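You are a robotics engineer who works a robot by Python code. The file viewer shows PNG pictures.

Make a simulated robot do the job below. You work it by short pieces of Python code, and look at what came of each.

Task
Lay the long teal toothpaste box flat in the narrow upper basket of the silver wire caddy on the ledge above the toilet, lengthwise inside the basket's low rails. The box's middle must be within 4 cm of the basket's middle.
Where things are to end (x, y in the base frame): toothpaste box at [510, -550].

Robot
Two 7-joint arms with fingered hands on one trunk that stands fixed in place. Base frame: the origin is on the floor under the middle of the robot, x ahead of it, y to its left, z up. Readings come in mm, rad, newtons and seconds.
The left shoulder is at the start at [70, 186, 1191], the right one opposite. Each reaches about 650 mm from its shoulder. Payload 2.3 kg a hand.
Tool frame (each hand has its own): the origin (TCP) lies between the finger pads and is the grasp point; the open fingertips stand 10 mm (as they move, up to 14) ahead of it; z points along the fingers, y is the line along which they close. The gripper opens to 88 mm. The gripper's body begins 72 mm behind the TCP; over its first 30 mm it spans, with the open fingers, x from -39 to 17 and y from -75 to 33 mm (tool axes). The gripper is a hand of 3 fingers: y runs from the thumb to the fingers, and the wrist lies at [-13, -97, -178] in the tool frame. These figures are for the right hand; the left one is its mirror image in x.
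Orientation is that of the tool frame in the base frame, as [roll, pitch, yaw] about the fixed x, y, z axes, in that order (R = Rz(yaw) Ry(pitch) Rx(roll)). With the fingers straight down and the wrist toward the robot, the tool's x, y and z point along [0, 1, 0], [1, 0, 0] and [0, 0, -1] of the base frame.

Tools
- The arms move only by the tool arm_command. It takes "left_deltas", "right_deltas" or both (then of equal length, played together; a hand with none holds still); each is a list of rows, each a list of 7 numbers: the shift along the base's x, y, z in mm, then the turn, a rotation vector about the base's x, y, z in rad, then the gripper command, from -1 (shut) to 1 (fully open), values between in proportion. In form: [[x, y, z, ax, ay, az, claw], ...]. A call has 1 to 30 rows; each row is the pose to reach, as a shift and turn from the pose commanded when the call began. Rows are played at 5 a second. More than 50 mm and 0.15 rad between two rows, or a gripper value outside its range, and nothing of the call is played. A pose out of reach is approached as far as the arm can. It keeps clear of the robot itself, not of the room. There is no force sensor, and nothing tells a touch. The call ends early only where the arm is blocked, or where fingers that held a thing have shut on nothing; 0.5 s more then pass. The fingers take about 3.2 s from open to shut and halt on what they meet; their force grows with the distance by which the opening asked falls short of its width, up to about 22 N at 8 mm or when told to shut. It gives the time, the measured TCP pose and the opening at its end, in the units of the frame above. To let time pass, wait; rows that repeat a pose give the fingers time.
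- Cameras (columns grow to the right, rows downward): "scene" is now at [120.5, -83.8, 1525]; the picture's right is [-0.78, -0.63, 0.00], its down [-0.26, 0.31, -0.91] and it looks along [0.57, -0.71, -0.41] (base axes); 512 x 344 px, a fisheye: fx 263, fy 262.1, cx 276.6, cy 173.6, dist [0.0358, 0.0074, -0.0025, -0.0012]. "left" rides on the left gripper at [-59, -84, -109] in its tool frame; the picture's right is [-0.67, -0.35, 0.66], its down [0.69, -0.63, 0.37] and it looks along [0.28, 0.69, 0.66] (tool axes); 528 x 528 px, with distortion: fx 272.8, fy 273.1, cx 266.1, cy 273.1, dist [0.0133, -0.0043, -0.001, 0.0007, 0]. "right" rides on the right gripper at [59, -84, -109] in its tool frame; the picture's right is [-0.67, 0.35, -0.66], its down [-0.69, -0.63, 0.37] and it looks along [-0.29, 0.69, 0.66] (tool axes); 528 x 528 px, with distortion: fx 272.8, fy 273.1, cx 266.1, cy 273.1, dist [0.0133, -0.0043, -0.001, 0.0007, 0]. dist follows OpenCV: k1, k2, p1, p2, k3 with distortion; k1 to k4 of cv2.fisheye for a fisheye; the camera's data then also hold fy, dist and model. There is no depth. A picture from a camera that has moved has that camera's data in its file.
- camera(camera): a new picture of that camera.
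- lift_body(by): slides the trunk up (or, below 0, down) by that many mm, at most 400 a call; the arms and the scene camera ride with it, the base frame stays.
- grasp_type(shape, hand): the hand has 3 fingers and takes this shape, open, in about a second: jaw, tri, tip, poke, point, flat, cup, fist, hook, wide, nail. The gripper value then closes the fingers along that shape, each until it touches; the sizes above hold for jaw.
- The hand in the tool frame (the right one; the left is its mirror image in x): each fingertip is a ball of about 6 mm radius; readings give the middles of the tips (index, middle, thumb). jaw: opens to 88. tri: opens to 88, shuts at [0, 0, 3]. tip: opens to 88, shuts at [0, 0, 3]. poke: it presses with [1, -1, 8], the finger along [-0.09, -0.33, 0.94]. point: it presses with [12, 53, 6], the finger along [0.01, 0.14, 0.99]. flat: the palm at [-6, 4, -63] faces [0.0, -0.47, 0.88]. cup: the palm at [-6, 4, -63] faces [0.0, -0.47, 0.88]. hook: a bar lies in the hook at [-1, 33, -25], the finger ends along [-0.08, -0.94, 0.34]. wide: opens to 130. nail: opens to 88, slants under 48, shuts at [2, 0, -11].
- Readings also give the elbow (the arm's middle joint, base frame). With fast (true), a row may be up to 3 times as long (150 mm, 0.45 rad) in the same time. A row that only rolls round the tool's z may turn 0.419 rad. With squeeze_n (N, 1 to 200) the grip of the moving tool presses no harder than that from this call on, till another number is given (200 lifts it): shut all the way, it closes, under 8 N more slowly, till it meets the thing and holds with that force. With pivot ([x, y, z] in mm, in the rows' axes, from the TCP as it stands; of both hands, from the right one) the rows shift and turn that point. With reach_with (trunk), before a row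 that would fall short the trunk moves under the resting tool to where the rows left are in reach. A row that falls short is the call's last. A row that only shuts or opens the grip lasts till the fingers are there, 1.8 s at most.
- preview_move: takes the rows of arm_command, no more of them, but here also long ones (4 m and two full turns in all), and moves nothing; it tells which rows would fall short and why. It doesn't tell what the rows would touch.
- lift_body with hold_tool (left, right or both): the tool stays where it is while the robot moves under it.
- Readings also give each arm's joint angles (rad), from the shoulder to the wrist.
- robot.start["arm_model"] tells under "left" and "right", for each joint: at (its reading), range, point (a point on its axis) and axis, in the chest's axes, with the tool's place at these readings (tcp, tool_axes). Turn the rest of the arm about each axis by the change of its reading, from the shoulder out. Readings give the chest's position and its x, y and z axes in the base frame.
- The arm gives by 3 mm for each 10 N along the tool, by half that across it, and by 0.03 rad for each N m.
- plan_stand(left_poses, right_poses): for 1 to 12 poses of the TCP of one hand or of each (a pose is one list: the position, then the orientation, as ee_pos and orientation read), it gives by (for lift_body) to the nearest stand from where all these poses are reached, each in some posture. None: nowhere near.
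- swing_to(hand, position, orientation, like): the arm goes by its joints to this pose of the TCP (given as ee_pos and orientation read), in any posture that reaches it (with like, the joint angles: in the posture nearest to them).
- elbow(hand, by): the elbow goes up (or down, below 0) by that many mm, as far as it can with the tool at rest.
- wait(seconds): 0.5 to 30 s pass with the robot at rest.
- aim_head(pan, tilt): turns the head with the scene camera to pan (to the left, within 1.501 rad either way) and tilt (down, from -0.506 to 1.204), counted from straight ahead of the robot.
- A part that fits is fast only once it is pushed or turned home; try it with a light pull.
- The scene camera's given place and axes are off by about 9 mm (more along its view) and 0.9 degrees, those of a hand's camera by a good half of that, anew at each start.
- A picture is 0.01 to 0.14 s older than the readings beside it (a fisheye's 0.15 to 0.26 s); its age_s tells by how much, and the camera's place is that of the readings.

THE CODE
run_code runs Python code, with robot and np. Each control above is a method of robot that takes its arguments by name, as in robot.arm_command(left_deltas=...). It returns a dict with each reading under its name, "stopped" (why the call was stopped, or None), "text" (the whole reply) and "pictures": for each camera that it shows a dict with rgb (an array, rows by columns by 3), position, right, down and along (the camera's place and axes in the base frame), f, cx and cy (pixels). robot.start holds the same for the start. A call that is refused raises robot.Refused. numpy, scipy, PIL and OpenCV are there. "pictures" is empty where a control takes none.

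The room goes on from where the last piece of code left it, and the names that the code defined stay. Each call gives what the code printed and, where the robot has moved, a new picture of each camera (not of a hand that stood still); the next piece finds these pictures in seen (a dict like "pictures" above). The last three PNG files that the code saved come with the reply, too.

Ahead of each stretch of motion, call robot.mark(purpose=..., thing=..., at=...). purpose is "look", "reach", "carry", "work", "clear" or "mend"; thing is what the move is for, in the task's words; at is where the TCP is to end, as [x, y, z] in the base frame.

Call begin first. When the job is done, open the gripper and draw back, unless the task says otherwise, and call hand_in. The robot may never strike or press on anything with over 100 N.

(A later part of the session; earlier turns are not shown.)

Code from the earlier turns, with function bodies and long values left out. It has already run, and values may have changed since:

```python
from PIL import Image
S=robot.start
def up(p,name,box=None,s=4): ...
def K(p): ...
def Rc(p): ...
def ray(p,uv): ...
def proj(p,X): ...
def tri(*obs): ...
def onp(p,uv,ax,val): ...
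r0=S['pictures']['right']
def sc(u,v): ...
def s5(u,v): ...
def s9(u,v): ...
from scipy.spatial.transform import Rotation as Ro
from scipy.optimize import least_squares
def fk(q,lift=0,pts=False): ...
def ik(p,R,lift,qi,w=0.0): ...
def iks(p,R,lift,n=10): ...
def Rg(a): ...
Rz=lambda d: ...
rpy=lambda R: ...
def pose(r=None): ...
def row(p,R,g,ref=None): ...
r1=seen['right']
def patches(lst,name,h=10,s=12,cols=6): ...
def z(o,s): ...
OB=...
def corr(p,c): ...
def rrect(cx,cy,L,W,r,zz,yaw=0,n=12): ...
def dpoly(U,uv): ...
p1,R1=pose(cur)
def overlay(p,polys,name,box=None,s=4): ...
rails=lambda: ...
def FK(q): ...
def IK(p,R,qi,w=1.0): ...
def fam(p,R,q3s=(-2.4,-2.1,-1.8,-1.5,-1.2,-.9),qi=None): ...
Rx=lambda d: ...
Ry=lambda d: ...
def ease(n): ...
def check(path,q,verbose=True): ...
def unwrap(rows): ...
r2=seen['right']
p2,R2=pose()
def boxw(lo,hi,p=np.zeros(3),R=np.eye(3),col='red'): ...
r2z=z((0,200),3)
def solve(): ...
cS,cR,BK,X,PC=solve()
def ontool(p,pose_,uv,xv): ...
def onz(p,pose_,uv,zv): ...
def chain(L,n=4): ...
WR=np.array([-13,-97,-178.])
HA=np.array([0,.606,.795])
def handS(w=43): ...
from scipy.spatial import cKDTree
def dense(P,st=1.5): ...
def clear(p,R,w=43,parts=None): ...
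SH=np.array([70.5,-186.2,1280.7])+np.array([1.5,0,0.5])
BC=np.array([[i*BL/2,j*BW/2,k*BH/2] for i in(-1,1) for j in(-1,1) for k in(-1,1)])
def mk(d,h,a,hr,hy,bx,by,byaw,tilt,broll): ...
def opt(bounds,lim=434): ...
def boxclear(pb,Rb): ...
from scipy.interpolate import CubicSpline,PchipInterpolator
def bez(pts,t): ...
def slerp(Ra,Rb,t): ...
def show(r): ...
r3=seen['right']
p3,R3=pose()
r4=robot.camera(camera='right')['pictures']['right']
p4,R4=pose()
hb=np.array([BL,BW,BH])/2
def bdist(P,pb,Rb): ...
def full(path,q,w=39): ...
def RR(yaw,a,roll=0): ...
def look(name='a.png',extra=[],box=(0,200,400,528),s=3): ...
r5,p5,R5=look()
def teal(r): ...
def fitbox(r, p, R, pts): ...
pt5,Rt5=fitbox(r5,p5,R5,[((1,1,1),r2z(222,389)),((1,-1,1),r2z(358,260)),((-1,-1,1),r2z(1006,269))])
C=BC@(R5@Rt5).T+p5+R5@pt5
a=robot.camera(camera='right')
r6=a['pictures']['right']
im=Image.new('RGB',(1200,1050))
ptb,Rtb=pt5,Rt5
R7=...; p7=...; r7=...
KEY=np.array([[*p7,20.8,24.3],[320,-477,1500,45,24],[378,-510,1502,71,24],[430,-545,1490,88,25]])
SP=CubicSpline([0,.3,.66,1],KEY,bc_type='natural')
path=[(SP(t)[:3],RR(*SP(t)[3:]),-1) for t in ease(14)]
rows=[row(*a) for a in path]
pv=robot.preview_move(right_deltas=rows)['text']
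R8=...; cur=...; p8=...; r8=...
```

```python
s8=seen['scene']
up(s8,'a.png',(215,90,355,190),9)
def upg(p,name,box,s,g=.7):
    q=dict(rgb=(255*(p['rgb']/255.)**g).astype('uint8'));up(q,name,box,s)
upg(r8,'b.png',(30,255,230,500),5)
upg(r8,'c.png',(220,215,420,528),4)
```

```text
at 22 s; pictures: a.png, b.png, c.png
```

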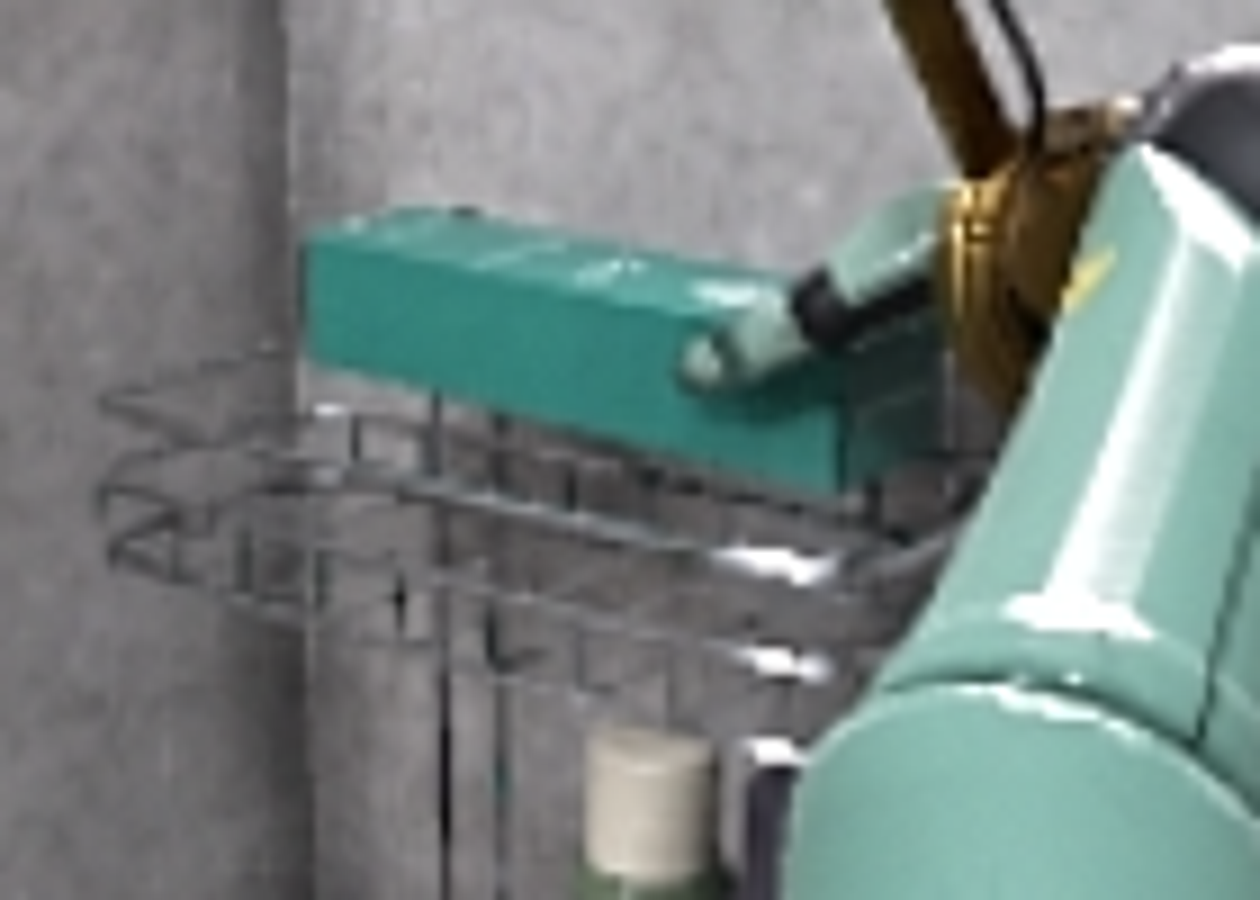

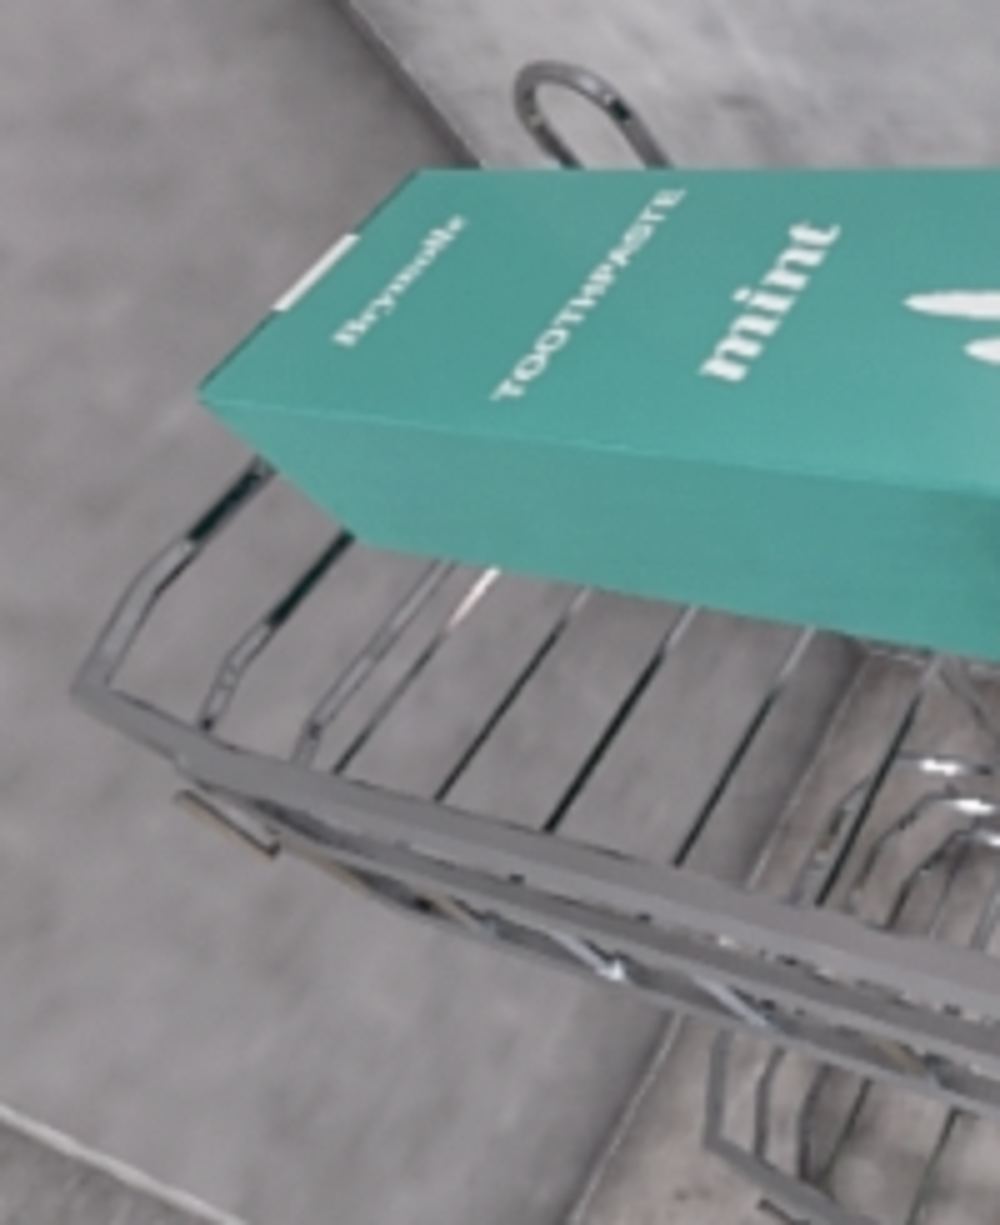

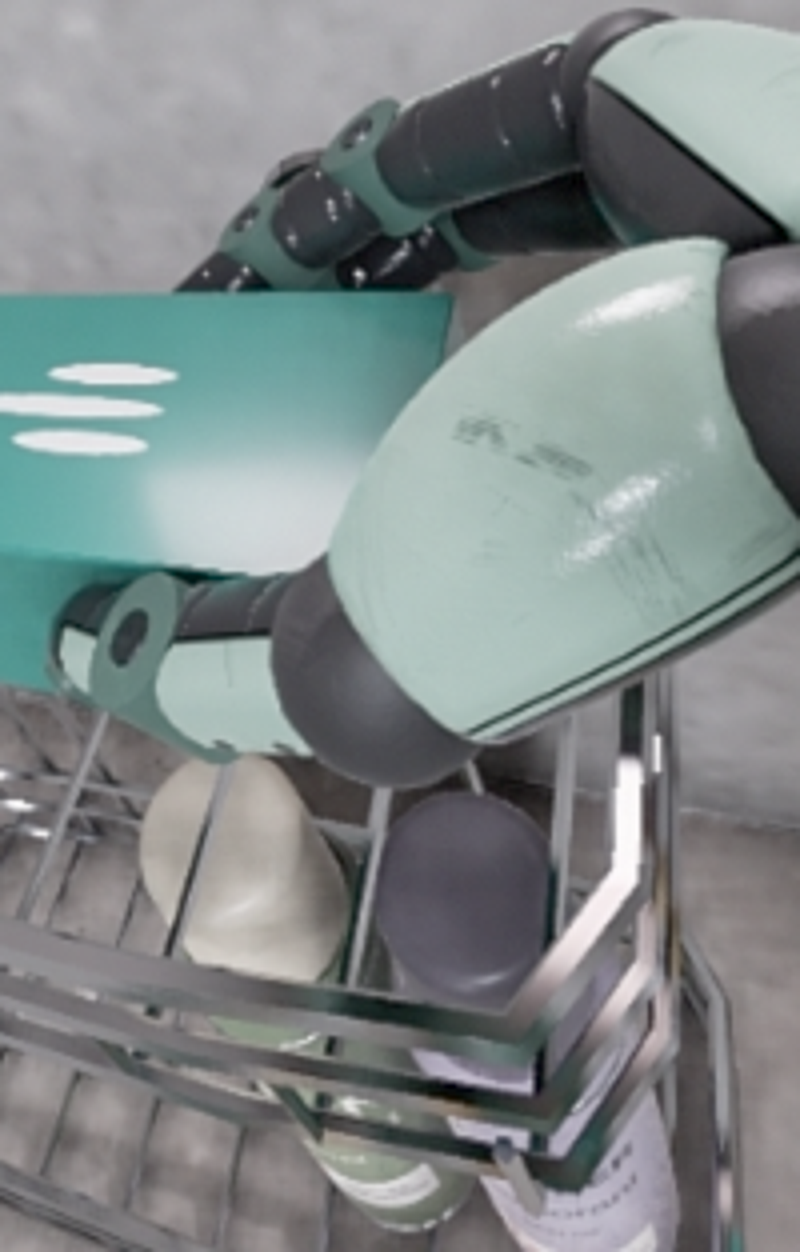

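```python
V=[(r0,*pose(S)),(r1,p1,R1),(r2,p2,R2),(r3,p3,R3),(r4,p4,R4),(r5,p5,R5),(r7,p7,R7),(r8,p8,R8)]
cp=np.array([R.T@(r['position']-p) for r,p,R in V]);print(cp,cp.mean(0))
RCT=Ro.from_matrix([R.T@Rc(r) for r,p,R in V]).mean().as_matrix();PCT=cp.mean(0)
def camtool(r):
    U,_,Vt=np.linalg.svd(Rc(r));R=U@Vt@RCT.T;return r['position']-R@PCT,R
print(camtool(r8)[0],rpy(camtool(r8)[1]),p8,rpy(R8))
b8=z((30,255),5);c8=z((220,215),4);s8a=z((215,90),9)
def octa(cx,cy,L,W,c,zz,yaw=0):
    P=np.array([[L/2,W/2-c,0],[L/2-c,W/2,0],[-L/2+c,W/2,0],[-L/2,W/2-c,0],[-L/2,-W/2+c,0],[-L/2+c,-W/2,0],[L/2-c,-W/2,0],[L/2,-W/2+c,0]])
    return P@Rz(yaw).T+[cx,cy,zz]
r7c,r8c,s8c=corr(r7,cR),corr(r8,cR),corr(s8,cS)
print('top front-near corners',tri((r7c,r2z(380,850)),(r8c,c8(527,1040))),tri((r7c,r2z(398,745)),(r8c,c8(632,880))))
print('mid',tri((r7c,r2z(455,903)),(r8c,c8(545,1115))),tri((r7c,r2z(464,775)),(r8c,c8(648,965))))
print('bot',tri((r7c,r2z(515,950)),(r8c,c8(575,1178))),tri((r7c,r2z(518,812)),(r8c,c8(664,1040))))
print('top back',onp(r7c,r2z(302,582),2,1448.3),onp(r7c,r2z(243,580),2,1448.3),onp(r7c,r2z(0,778),2,1448.3))
print('top front',[onp(r8c,q,2,1448.3) for q in (c8(0,945),c8(300,1003),b8(600,860),b8(185,752),b8(85,692),b8(150,590),b8(260,470))])
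print('loop1',tri((r8c,b8(540,72)),(PC['s0'],OB['loop1']['s0']),(PC['s1'],OB['loop1']['s1'])),'loop2',tri((r8c,c8(295,163)),(PC['s0'],OB['loop2']['s0']),(PC['s1'],OB['loop2']['s1'])))
print('loop legs',[onp(r7c,r2z(*q),1,-606) for q in ((50,567),(360,778),(0,700),(375,903))])
print('box corners',tri((r8c,b8(198,398)),(s8c,s8a(305,240))),tri((r8c,b8(416,169)),(s8c,s8a(420,205))),tri((r8c,b8(360,543)),(s8c,s8a(308,360))))
pc8,Rc8=camtool(r8)
pt8,Rt8=fitbox(r8,pc8,Rc8,[((1,1,1),b8(198,398)),((1,-1,1),b8(416,169)),((1,1,-1),b8(360,543)),((-1,-1,1),c8(452,294))])
print((BC@(Rc8@Rt8).T+pc8+Rc8@pt8).round(1),np.degrees(rpy(Rc8@Rt8)))
overlay(s8c,boxw(-hb,hb,pc8+Rc8@pt8,Rc8@Rt8)+[(P,'blue') for P,_ in rails()]+[(pc8+Rc8@h[:3],'yellow') for k in ('thumb','palm','flange') for h in handS(39)[k]],'a.png',(215,90,355,190),9)
```

```text
[[  59.231  -81.306 -110.993]
 [  60.728  -82.702 -109.287]
 [  58.624  -86.271 -110.587]
 [  59.083  -85.387 -111.357]
 [  59.534  -83.981 -110.826]
 [  58.411  -85.098 -112.093]
 [  58.328  -85.476 -110.272]
 [  59.275  -83.57  -108.319]] [  59.152  -84.224 -110.467]
[ 434.196 -545.031 1487.728] [ 3.137 -1.137 -0.032] [ 432.5 -544.4 1488.8] [ 3.134 -1.139 -0.028]
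top front-near corners (array([ 390.8, -498.6, 1454.7]), [0.3, 0.3]) (array([ 382.4, -517.4, 1450.6]), [0.8, 0.8])
mid (array([ 392.2, -498.9, 1431. ]), [0.0, 0.0]) (array([ 381.1, -515.8, 1433.3]), [0.5, 0.5])
bot (array([ 392.8, -499. , 1408.3]), [0.8, 0.8]) (array([ 380.6, -514.4, 1415.1]), [0.8, 0.8])
top back [ 384.8 -584.8 1448.3] [ 395.5 -603.7 1448.3] [ 451.4 -606.2 1448.3]
top front [array([ 457. , -495.5, 1448.3]), array([ 416.4, -498.2, 1448.3]), array([ 510.6, -497.5, 1448.3]), array([ 599.3, -496.7, 1448.3]), array([ 635.1, -501.1, 1448.3]), array([ 643.8, -519. , 1448.3]), array([ 646. , -544.7, 1448.3])]
loop1 (array([ 579. , -600.9, 1495.1]), [1.8, 1.2, 0.8]) loop2 (array([ 428.3, -604.5, 1494.3]), [4.1, 2.9, 1.2])
loop legs [array([ 415.4, -606. , 1481.6]), array([ 416.2, -606. , 1369.5]), array([ 439.6, -606. , 1463.6]), array([ 439.4, -606. , 1328.7])]
box corners (array([ 563.3, -521.1, 1501.7]), [0.8, 0.8]) (array([ 558.5, -560.5, 1506.3]), [1.2, 1.2]) (array([ 565.1, -522.3, 1468.6]), [0.9, 0.9])
rot deg [ 0.591 -0.034 -1.862] shift [ 1.268 -0.162  1.379] res [-0.8 -0.3  0.1  1.4  0.5 -0.9  0.5  0.   0.8 -0.1  0.9  0.2 -0.  -0.7]
[[ 399.3 -564.8 1463.9]
 [ 398.6 -563.3 1497.9]
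 [ 400.1 -521.4 1462. ]
 [ 399.4 -519.8 1496. ]
 [ 571.3 -567.6 1467.6]
 [ 570.6 -566.1 1501.6]
 [ 572.  -524.1 1465.7]
 [ 571.3 -522.6 1499.6]] [-2.548 -1.226 -0.924]
at 22 s; pictures: a.png
```

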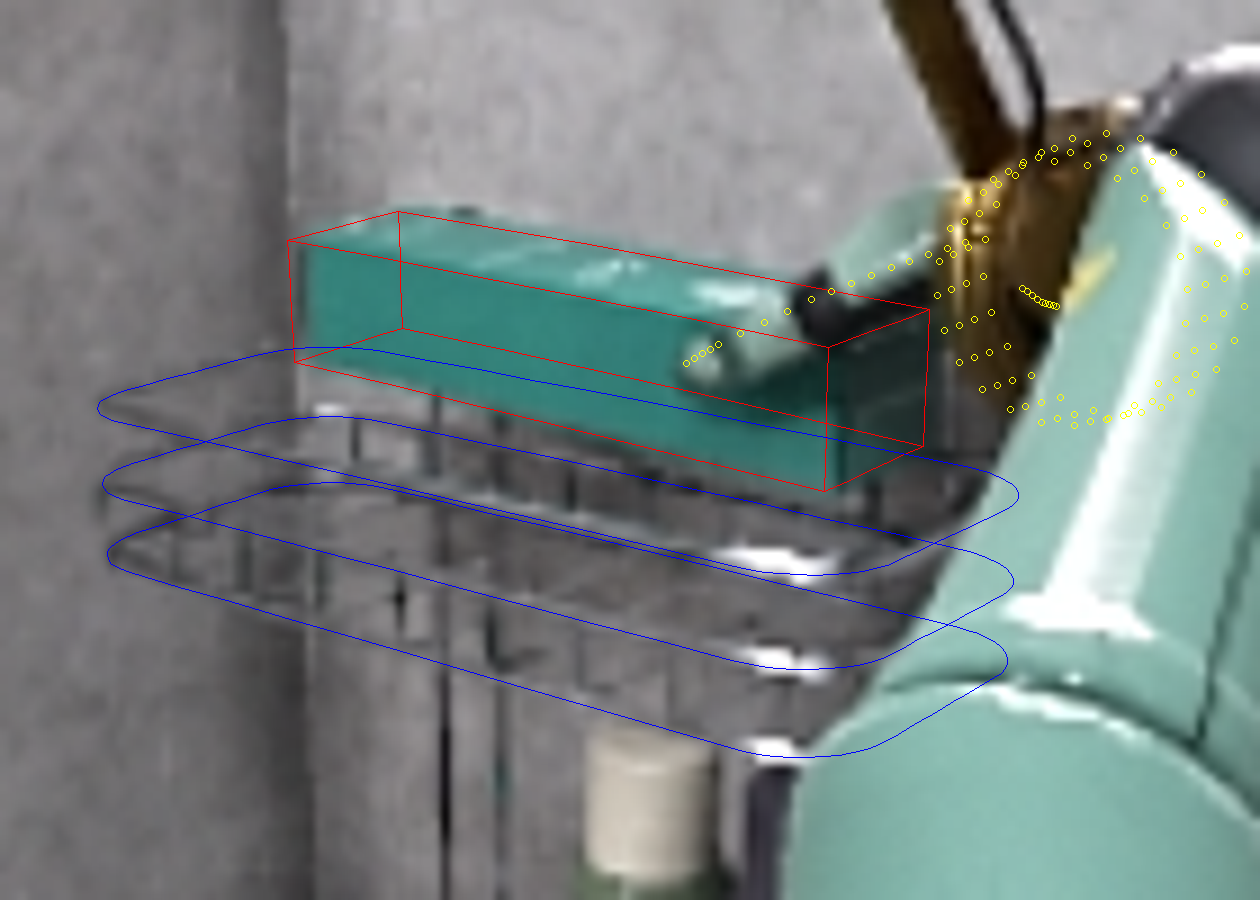

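```python
for n,uv,xv in [('thumb IP face',c8(130,640),5),('thumb IP outer',c8(225,762),-4),('thumb MCP',c8(385,672),0),('idx PIP face',c8(355,130),15),('idx DIP face',c8(245,220),13),('idx MCP',c8(630,75),9)]:
    print(n,ontool(r8c,(pc8,Rc8),uv,xv))
def handS(w=39):
    e=(w-39)/2
    return {'thumb':chain([(-2,-26-e,2,7.5),(-1,-35-.8*e,-16,9.5),(0,-40-.3*e,-45,10.5),(3,-31,-64,16),(4,-25,-80,14)]),
    'mid':chain([(-9,26+e,3,7),(-9,31+.8*e,-13,8),(-9,34+.5*e,-31,9),(-9,18,-64,10)]),
    'idx':chain([(5,25+e,3,7),(6,30+.8*e,-13,8),(7,33+.5*e,-31,9),(8,16,-66,10)]),
    'palm':chain([(-8,10,-68,13),(-13,-15,-87,15),(-15,-38,-104,17)]),
    'flange':np.array([[*(WR+HA*s+26*(np.cos(t)*np.array([1,0,0])+np.sin(t)*np.array([0,-.795,.606]))),5] for s in (83,74,65,55) for t in np.linspace(0,2*np.pi,24,endpoint=False)])}
cl=lambda P:np.r_[P,P[:1]]
OC=[cl(octa(512,-550.7,261,106,15,zz,.5)) for zz in (1406,1428,1450)]
RP=np.concatenate([dense(P) for P in OC[1:]]+[dense(np.array([[x,-605,1400],[x,-605,1490]],float)) for x in (416,440,568,592)])
TREE=cKDTree(RP);ALL=RP;TA=TREE
ptb,Rtb=pt8,Rt8
qn=np.array(cur['right_joint angles']);P=FK(qn)[2];print('reach by joints',np.linalg.norm(P[5]-P[1]),'by pose',np.linalg.norm(pc8+Rc8@WR-SH))
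for x in (460,470,480):
  for yaw in (87,90):
    for a in (31,33,35):
      for y in (-552,-555):
        p=np.array([x,y,1431.]);R=RR(yaw,a)
        print(x,y,yaw,a,round(np.linalg.norm(p+R@WR-SH)),{k:round(v,1) for k,v in clear(p,R,48).items()},robot.preview_move(right_deltas=[row(p,R,-1,(pc8,Rc8))])['text'][:12])
```

```text
thumb IP face (array([  5. , -33.9, -15.6]), np.float64(0.43))
thumb IP outer (array([ -4. , -41.9, -24.7]), np.float64(0.41))
thumb MCP (array([  0. , -37.5, -45.5]), np.float64(0.36))
idx PIP face (array([ 15. ,  32. , -32.2]), np.float64(0.53))
idx DIP face (array([ 13. ,  27.6, -11.8]), np.float64(0.56))
idx MCP (array([  9. ,  22.9, -67.7]), np.float64(0.45))
reach by joints 417.6200737034562 by pose 421.37899239184526
460 -552 87 31 419 {'thumb': -2.0, 'mid': 6.6, 'idx': 7.1, 'palm': -3.4, 'flange': 26.5} every row is
460 -555 87 31 421 {'thumb': 0.9, 'mid': 5.2, 'idx': 4.2, 'palm': -3.5, 'flange': 24.5} every row is
460 -552 87 33 424 {'thumb': -1.3, 'mid': 8.2, 'idx': 7.2, 'palm': -0.6, 'flange': 27.1} every row is
460 -555 87 33 426 {'thumb': 1.4, 'mid': 5.3, 'idx': 4.3, 'palm': -0.6, 'flange': 25.2} every row is
460 -552 87 35 429 {'thumb': -1.1, 'mid': 8.3, 'idx': 7.3, 'palm': 2.2, 'flange': 27.8} every row is
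460 -555 87 35 431 {'thumb': 1.8, 'mid': 5.4, 'idx': 4.3, 'palm': 2.2, 'flange': 25.9} every row is
460 -552 90 31 421 {'thumb': -0.1, 'mid': 6.9, 'idx': 5.9, 'palm': -3.5, 'flange': 25.8} every row is
460 -555 90 31 423 {'thumb': 2.7, 'mid': 4.0, 'idx': 2.9, 'palm': -3.6, 'flange': 23.8} every row is
460 -552 90 33 426 {'thumb': 0.2, 'mid': 6.9, 'idx': 6.0, 'palm': -0.7, 'flange': 26.3} every row is
460 -555 90 33 428 {'thumb': 3.1, 'mid': 4.0, 'idx': 3.1, 'palm': -0.7, 'flange': 24.3} every row is
460 -552 90 35 431 {'thumb': 0.4, 'mid': 6.8, 'idx': 6.2, 'palm': 2.1, 'flange': 26.9} every row is
460 -555 90 35 433 {'thumb': 3.4, 'mid': 3.9, 'idx': 3.3, 'palm': 2.1, 'flange': 25.0} every row is
470 -552 87 31 425 {'thumb': -1.9, 'mid': 7.2, 'idx': 7.0, 'palm': -0.9, 'flange': 20.0} every row is
470 -555 87 31 427 {'thumb': 0.9, 'mid': 4.2, 'idx': 4.1, 'palm': -0.9, 'flange': 18.1} every row is
470 -552 87 33 430 {'thumb': -1.3, 'mid': 7.1, 'idx': 7.1, 'palm': 2.3, 'flange': 20.7} every row is
470 -555 87 33 431 {'thumb': 1.5, 'mid': 4.2, 'idx': 4.2, 'palm': 2.3, 'flange': 18.8} every row is
470 -552 87 35 434 {'thumb': -1.0, 'mid': 7.1, 'idx': 7.2, 'palm': 5.5, 'flange': 21.6} every row is
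470 -555 87 35 436 {'thumb': 1.9, 'mid': 4.1, 'idx': 4.2, 'palm': 5.5, 'flange': 19.7} every row is
470 -552 90 31 427 {'thumb': -0.0, 'mid': 5.3, 'idx': 5.8, 'palm': -1.2, 'flange': 19.1} every row is
470 -555 90 31 429 {'thumb': 2.8, 'mid': 2.3, 'idx': 2.8, 'palm': -1.2, 'flange': 17.1} every row is
470 -552 90 33 432 {'thumb': 0.3, 'mid': 5.3, 'idx': 5.9, 'palm': 2.0, 'flange': 19.7} every row is
470 -555 90 33 433 {'thumb': 3.2, 'mid': 2.3, 'idx': 3.0, 'palm': 2.0, 'flange': 17.7} every row is
470 -552 90 35 436 {'thumb': 0.5, 'mid': 5.3, 'idx': 6.1, 'palm': 5.0, 'flange': 20.3} every row is
470 -555 90 35 438 {'thumb': 3.4, 'mid': 2.3, 'idx': 3.2, 'palm': 5.0, 'flange': 18.4} every row is
480 -552 87 31 431 {'thumb': -1.8, 'mid': 8.0, 'idx': 6.9, 'palm': 1.9, 'flange': 13.6} every row is
480 -555 87 31 433 {'thumb': 1.0, 'mid': 5.0, 'idx': 4.0, 'palm': 2.3, 'flange': 11.6} every row is
480 -552 87 33 435 {'thumb': -1.2, 'mid': 8.1, 'idx': 7.0, 'palm': 5.3, 'flange': 14.3} every row is
480 -555 87 33 437 {'thumb': 1.5, 'mid': 5.1, 'idx': 4.1, 'palm': 5.7, 'flange': 12.4} every row is
480 -552 87 35 440 {'thumb': -0.9, 'mid': 8.1, 'idx': 7.1, 'palm': 8.7, 'flange': 15.4} every row is
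480 -555 87 35 442 {'thumb': 2.0, 'mid': 5.2, 'idx': 4.2, 'palm': 9.1, 'flange': 13.6} every row is
480 -552 90 31 433 {'thumb': 0.0, 'mid': 6.9, 'idx': 5.7, 'palm': 1.8, 'flange': 12.1} every row is
480 -555 90 31 435 {'thumb': 2.9, 'mid': 4.0, 'idx': 2.7, 'palm': 1.8, 'flange': 10.2} every row is
480 -552 90 33 437 {'thumb': 0.4, 'mid': 7.1, 'idx': 5.8, 'palm': 5.3, 'flange': 12.7} every row is
480 -555 90 33 439 {'thumb': 3.3, 'mid': 4.2, 'idx': 2.9, 'palm': 5.3, 'flange': 10.8} every row is
480 -552 90 35 442 {'thumb': 0.6, 'mid': 6.7, 'idx': 6.0, 'palm': 8.8, 'flange': 13.9} every row is
480 -555 90 35 444 {'thumb': 3.5, 'mid': 4.1, 'idx': 3.1, 'palm': 8.7, 'flange': 12.2} every row is
at 22 s; pictures: scene
```

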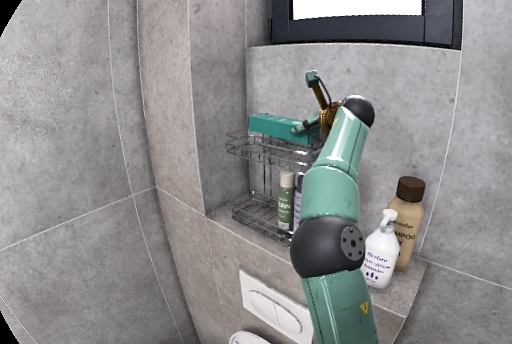

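```python
ref=((p8+pc8)/2,R8)
KEY=np.array([[*ref[0],88.4,24.8],[456,-549.5,1474,89,26.5],[476,-553,1449,89.5,30.5]])
SP=CubicSpline([0,.48,1],KEY,bc_type='natural')
path=[(SP(t)[:3],RR(*SP(t)[3:]),-1) for t in ease(8)]
full(path,qn)
rows=[row(*a,ref=ref) for a in path]
pv=robot.preview_move(right_deltas=rows)['text'];print(pv)
if pv.startswith('every'):
    cur=robot.arm_command(right_deltas=rows);show(cur)
    r9,p9,R9=look(extra=[(dense(P,8),'blue') for P in OC],box=(0,200,528,528),s=3)
    print(camtool(r9)[0])
    s9_=robot.camera(camera='scene')['pictures']['scene'];up(s9_,'b.png',(215,90,355,190),9)
```

```text
[ 438. -546. 1486.] [ 2.44  0.29 -1.69  0.77 -1.65  0.96 -2.48] e 0 st 6 0.01 reach 424 hand 16.3 139 box 22.1 177 ymin -567 zmin 1460
[ 444. -547. 1483.] [ 2.43  0.31 -1.69  0.73 -1.66  0.96 -2.45] e 0 st 7 0.01 reach 426 hand 13.7 140 box 24.1 182 ymin -568 zmin 1457
[ 450. -548. 1479.] [ 2.41  0.33 -1.69  0.68 -1.66  0.95 -2.42] e 0 st 8 0.01 reach 429 hand 11.9 142 box 24.8 187 ymin -569 zmin 1453
[ 457. -550. 1473.] [ 2.39  0.36 -1.69  0.62 -1.67  0.96 -2.38] e 0 st 9 0.01 reach 432 hand 12.0 144 box 26.0 192 ymin -570 zmin 1447
[ 463. -551. 1467.] [ 2.37  0.39 -1.7   0.56 -1.68  0.96 -2.35] e 0 st 9 0.02 reach 434 hand 10.1 145 box 27.0 197 ymin -571 zmin 1438
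[ 468. -552. 1460.] [ 2.35  0.42 -1.7   0.5  -1.7   0.96 -2.31] e 0 st 9 0.02 reach 436 hand 8.5 147 box 27.7 201 ymin -572 zmin 1429
[ 473. -552. 1454.] [ 2.34  0.45 -1.71  0.44 -1.71  0.97 -2.28] e 0 st 8 0.02 reach 438 hand 7.4 148 box 27.9 204 ymin -573 zmin 1421
[ 476. -553. 1449.] [ 2.32  0.48 -1.72  0.38 -1.72  0.98 -2.24] e 0 st 6 0.01 reach 439 hand 7.3 149 box 26.6 207 ymin -574 zmin 1414
every row is in reach
right fingertips at the last pose, as now bent (base frame): [[481.0, -578.0, 1452.0], [474.0, -579.0, 1441.0], [477.0, -527.0, 1447.0]]
stopped None
time 24.2
right_ee_pos [477.4, -553.4, 1448.8]
right_orientation [-3.139, -1.038, -0.007]
right_gripper_width 34.8
right_fingertips [[5.0, 25.1, 3.7], [-9.6, 25.4, 4.0], [1.0, -26.3, 2.1]]
right_joint angles [2.335, 0.436, -1.7, 0.473, -1.703, 0.972, -2.311]
right_elbow [212.3, -302.9, 1423.6]
chest position [7.2, -1.8, 1283.8]
["right joints allow a turn about the tool's z of: [0.0, 0.0]"]
[ 479.078 -552.778 1450.096]
at 24 s; pictures: scene, right, a.png, b.png
```

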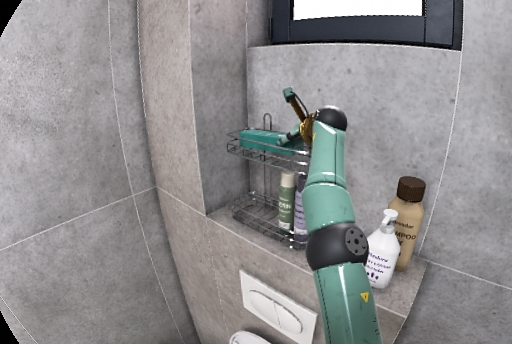

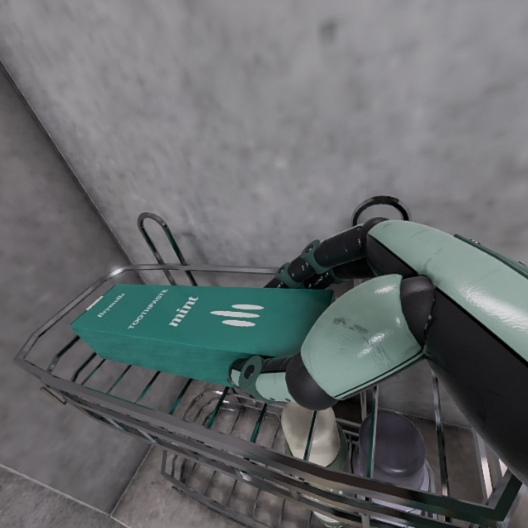

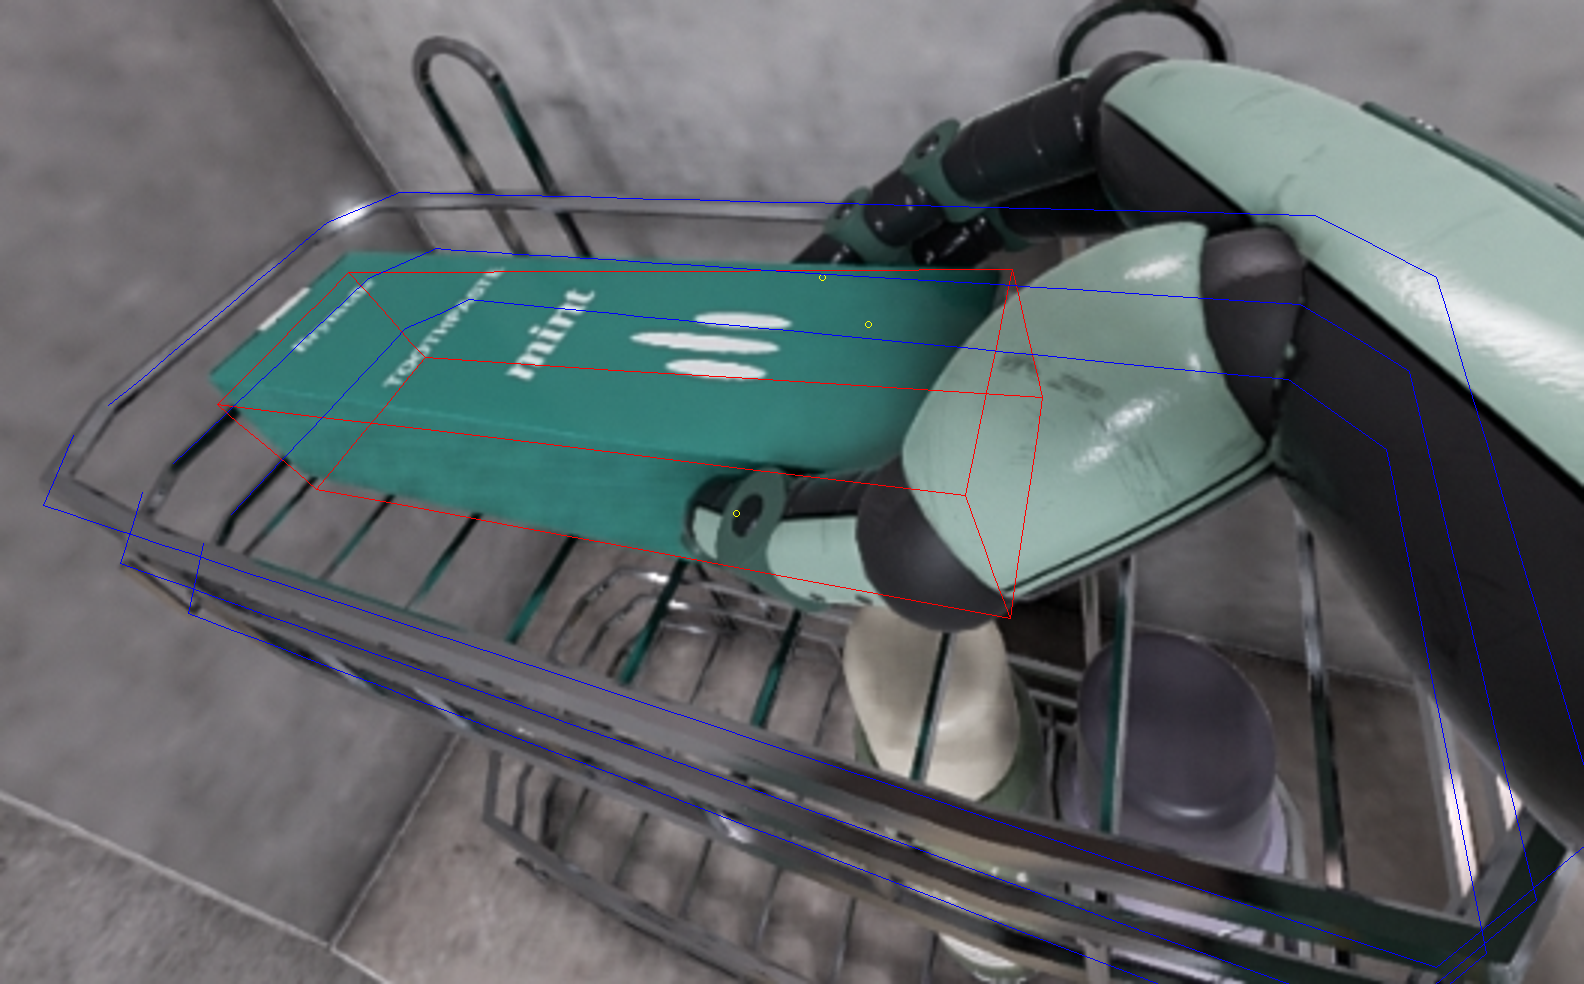

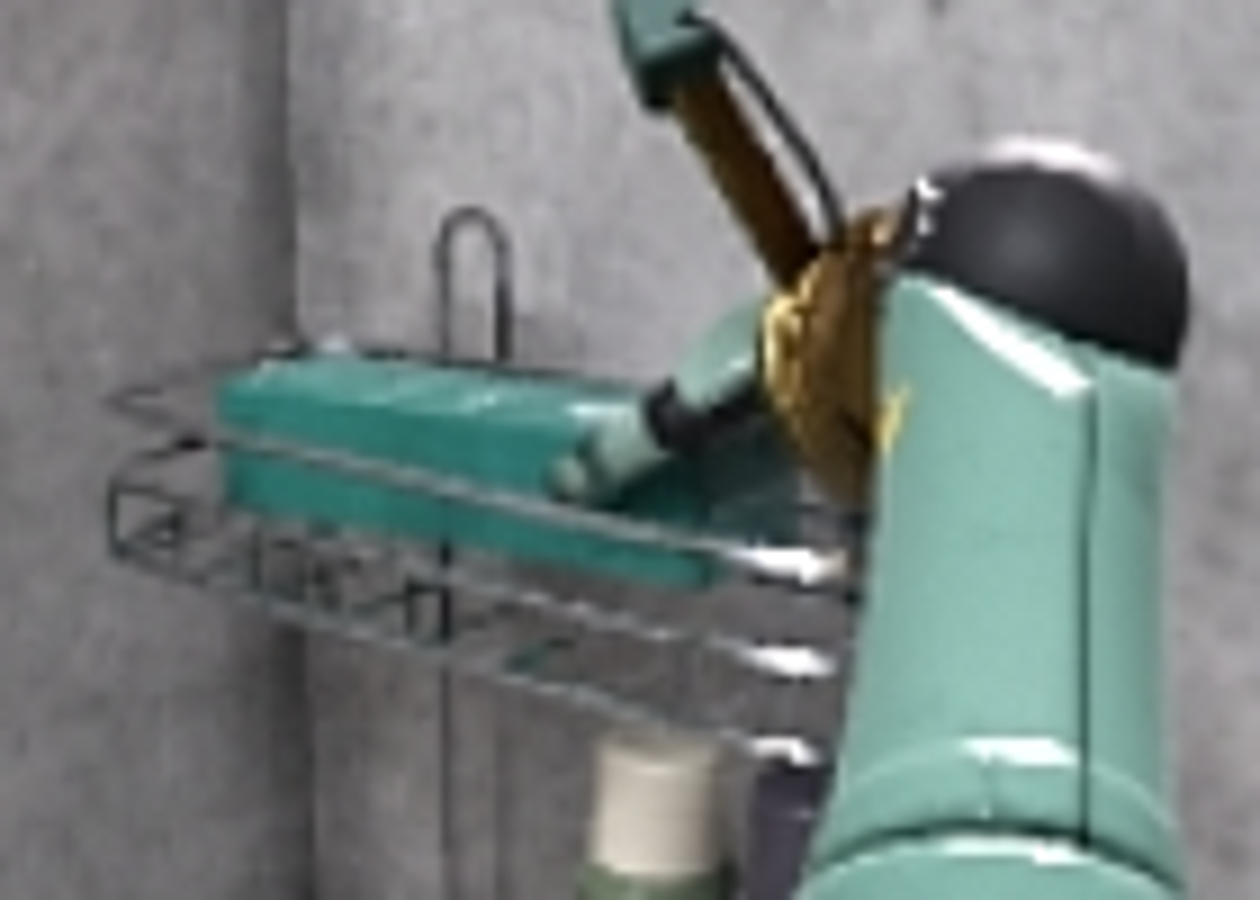

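```python
r9c=corr(r9,cR);s9c=corr(s9_,cS);pc9,Rc9=camtool(r9)
for zz in (1447,1450):
    print('back',[onp(r9c,r2z(*q),2,zz)[:2] for q in ((450,207),(620,210),(800,215))],'front',[onp(r9c,r2z(*q),2,zz)[:2] for q in ((250,580),(700,730),(1000,828),(1350,918))],'end',[onp(r9c,r2z(*q),2,zz)[:2] for q in ((1490,950),(1545,840),(200,330))])
print('box corners',tri((r9c,r2z(210,377)),(s9c,s8a(217,380))),tri((r9c,r2z(347,253)),(s9c,s8a(335,352))),tri((r9c,r2z(310,473)),(s9c,s8a(223,500))))
pt9,Rt9=fitbox(r9,pc9,Rc9,[((1,1,1),r2z(210,377)),((1,-1,1),r2z(347,253)),((1,1,-1),r2z(310,473)),((-1,-1,1),r2z(1002,270))])
print((BC@(Rc9@Rt9).T+pc9+Rc9@pt9).round(1),np.degrees(rpy(Rc9@Rt9)))
overlay(s9c,boxw(-hb,hb,pc9+Rc9@pt9,Rc9@Rt9)+[(dense(P,5),'blue') for P in OC],'a.png',(215,90,355,190),9)
```

```text
back [array([ 607.5, -600.5]), array([ 549.1, -602.2]), array([ 498.4, -603. ])] front [array([ 563.5, -497.1]), array([ 472.3, -498. ]), array([ 434.2, -498.6]), array([ 401.8, -501.2])] end [array([ 391.1, -502.3]), array([ 384.9, -512.8]), array([ 648.5, -546.5])]
back [array([ 602.3, -596.9]), array([ 545.6, -598.6]), array([ 496.2, -599.4])] front [array([ 559.6, -496.4]), array([ 470.8, -497.2]), array([ 433.8, -497.8]), array([ 402.3, -500.3])] end [array([ 391.8, -501.4]), array([ 385.8, -511.6]), array([ 642.2, -544.4])]
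box corners (array([ 612.1, -529.5, 1454.4]), [0.2, 0.2]) (array([ 603. , -567.2, 1457.9]), [1.7, 1.7]) (array([ 612.5, -530.3, 1417.8]), [0.2, 0.2])
rot deg [-0.928  0.811  1.679] shift [0.546 0.114 0.044] res [ 0.3  1.1  0.2  0.4 -0.8 -1.4  0.2 -0.1  0.4  0.1  0.  -0.3  0.   0.6]
[[ 442.7 -572.3 1429.3]
 [ 444.9 -571.5 1463.3]
 [ 443.2 -528.8 1428.3]
 [ 445.3 -528.  1462.3]
 [ 614.3 -574.4 1418.4]
 [ 616.5 -573.6 1452.3]
 [ 614.8 -530.9 1417.4]
 [ 617.  -530.1 1451.3]] [-1.304  3.66  -0.696]
at 24 s; pictures: a.png
```

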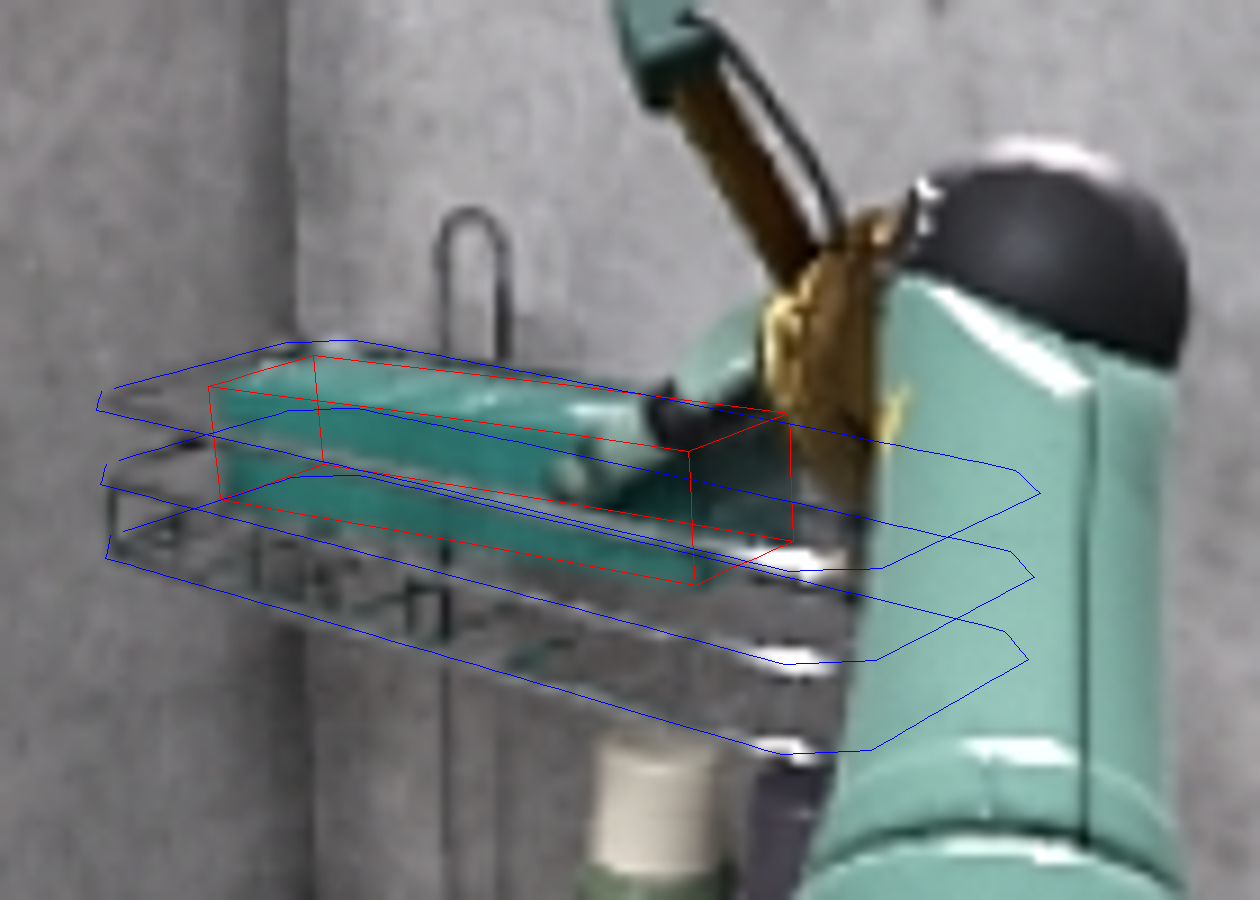

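```python
dR=Ro.from_rotvec([0,np.radians(2.3),0])
rows=[[-0.5*t,0,-20*t,*(dR.as_rotvec()*t),-1] for t in ease(6)]
rows=[list(map(float,r)) for r in rows]
pv=robot.preview_move(right_deltas=rows)['text'];print(pv)
cur=robot.arm_command(right_deltas=rows);show(cur)
r10=robot.camera(camera='right')['pictures']['right'];s10=robot.camera(camera='scene')['pictures']['scene']
OC=[cl(octa(511.5,-550.3,259,104.5,15,zz,.6)) for zz in (1404.3,1426,1448.3)]
goal=boxw(-hb,hb,np.array([528,-551.5,1423.]),Rz(-.7))
overlay(corr(r10,cR),goal+[(dense(P,5),'blue') for P in OC],'a.png',(0,170,528,528),3)
overlay(corr(s10,cS),goal+[(dense(P,5),'blue') for P in OC],'b.png',(215,90,355,190),9)
print(camtool(r10)[0])
```

```text
every row is in reach
right fingertips at the last pose, as now bent (base frame): [[480.0, -578.0, 1432.0], [474.0, -578.0, 1420.0], [478.0, -527.0, 1429.0]]
stopped None
time 25.7
right_ee_pos [477.0, -551.6, 1433.0]
right_orientation [3.127, -1.006, 0.006]
right_gripper_width 34.7
right_fingertips [[5.0, 25.1, 3.7], [-9.6, 25.4, 4.0], [1.3, -26.2, 3.2]]
right_joint angles [2.302, 0.356, -1.662, 0.658, -1.67, 0.941, -2.438]
right_elbow [222.5, -286.1, 1419.9]
chest position [5.9, 0.9, 1283.7]
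["right joints allow a turn about the tool's z of: [0.0, -0.175]"]
[ 478.338 -550.37  1432.012]
at 26 s; pictures: scene, right, a.png, b.png
```

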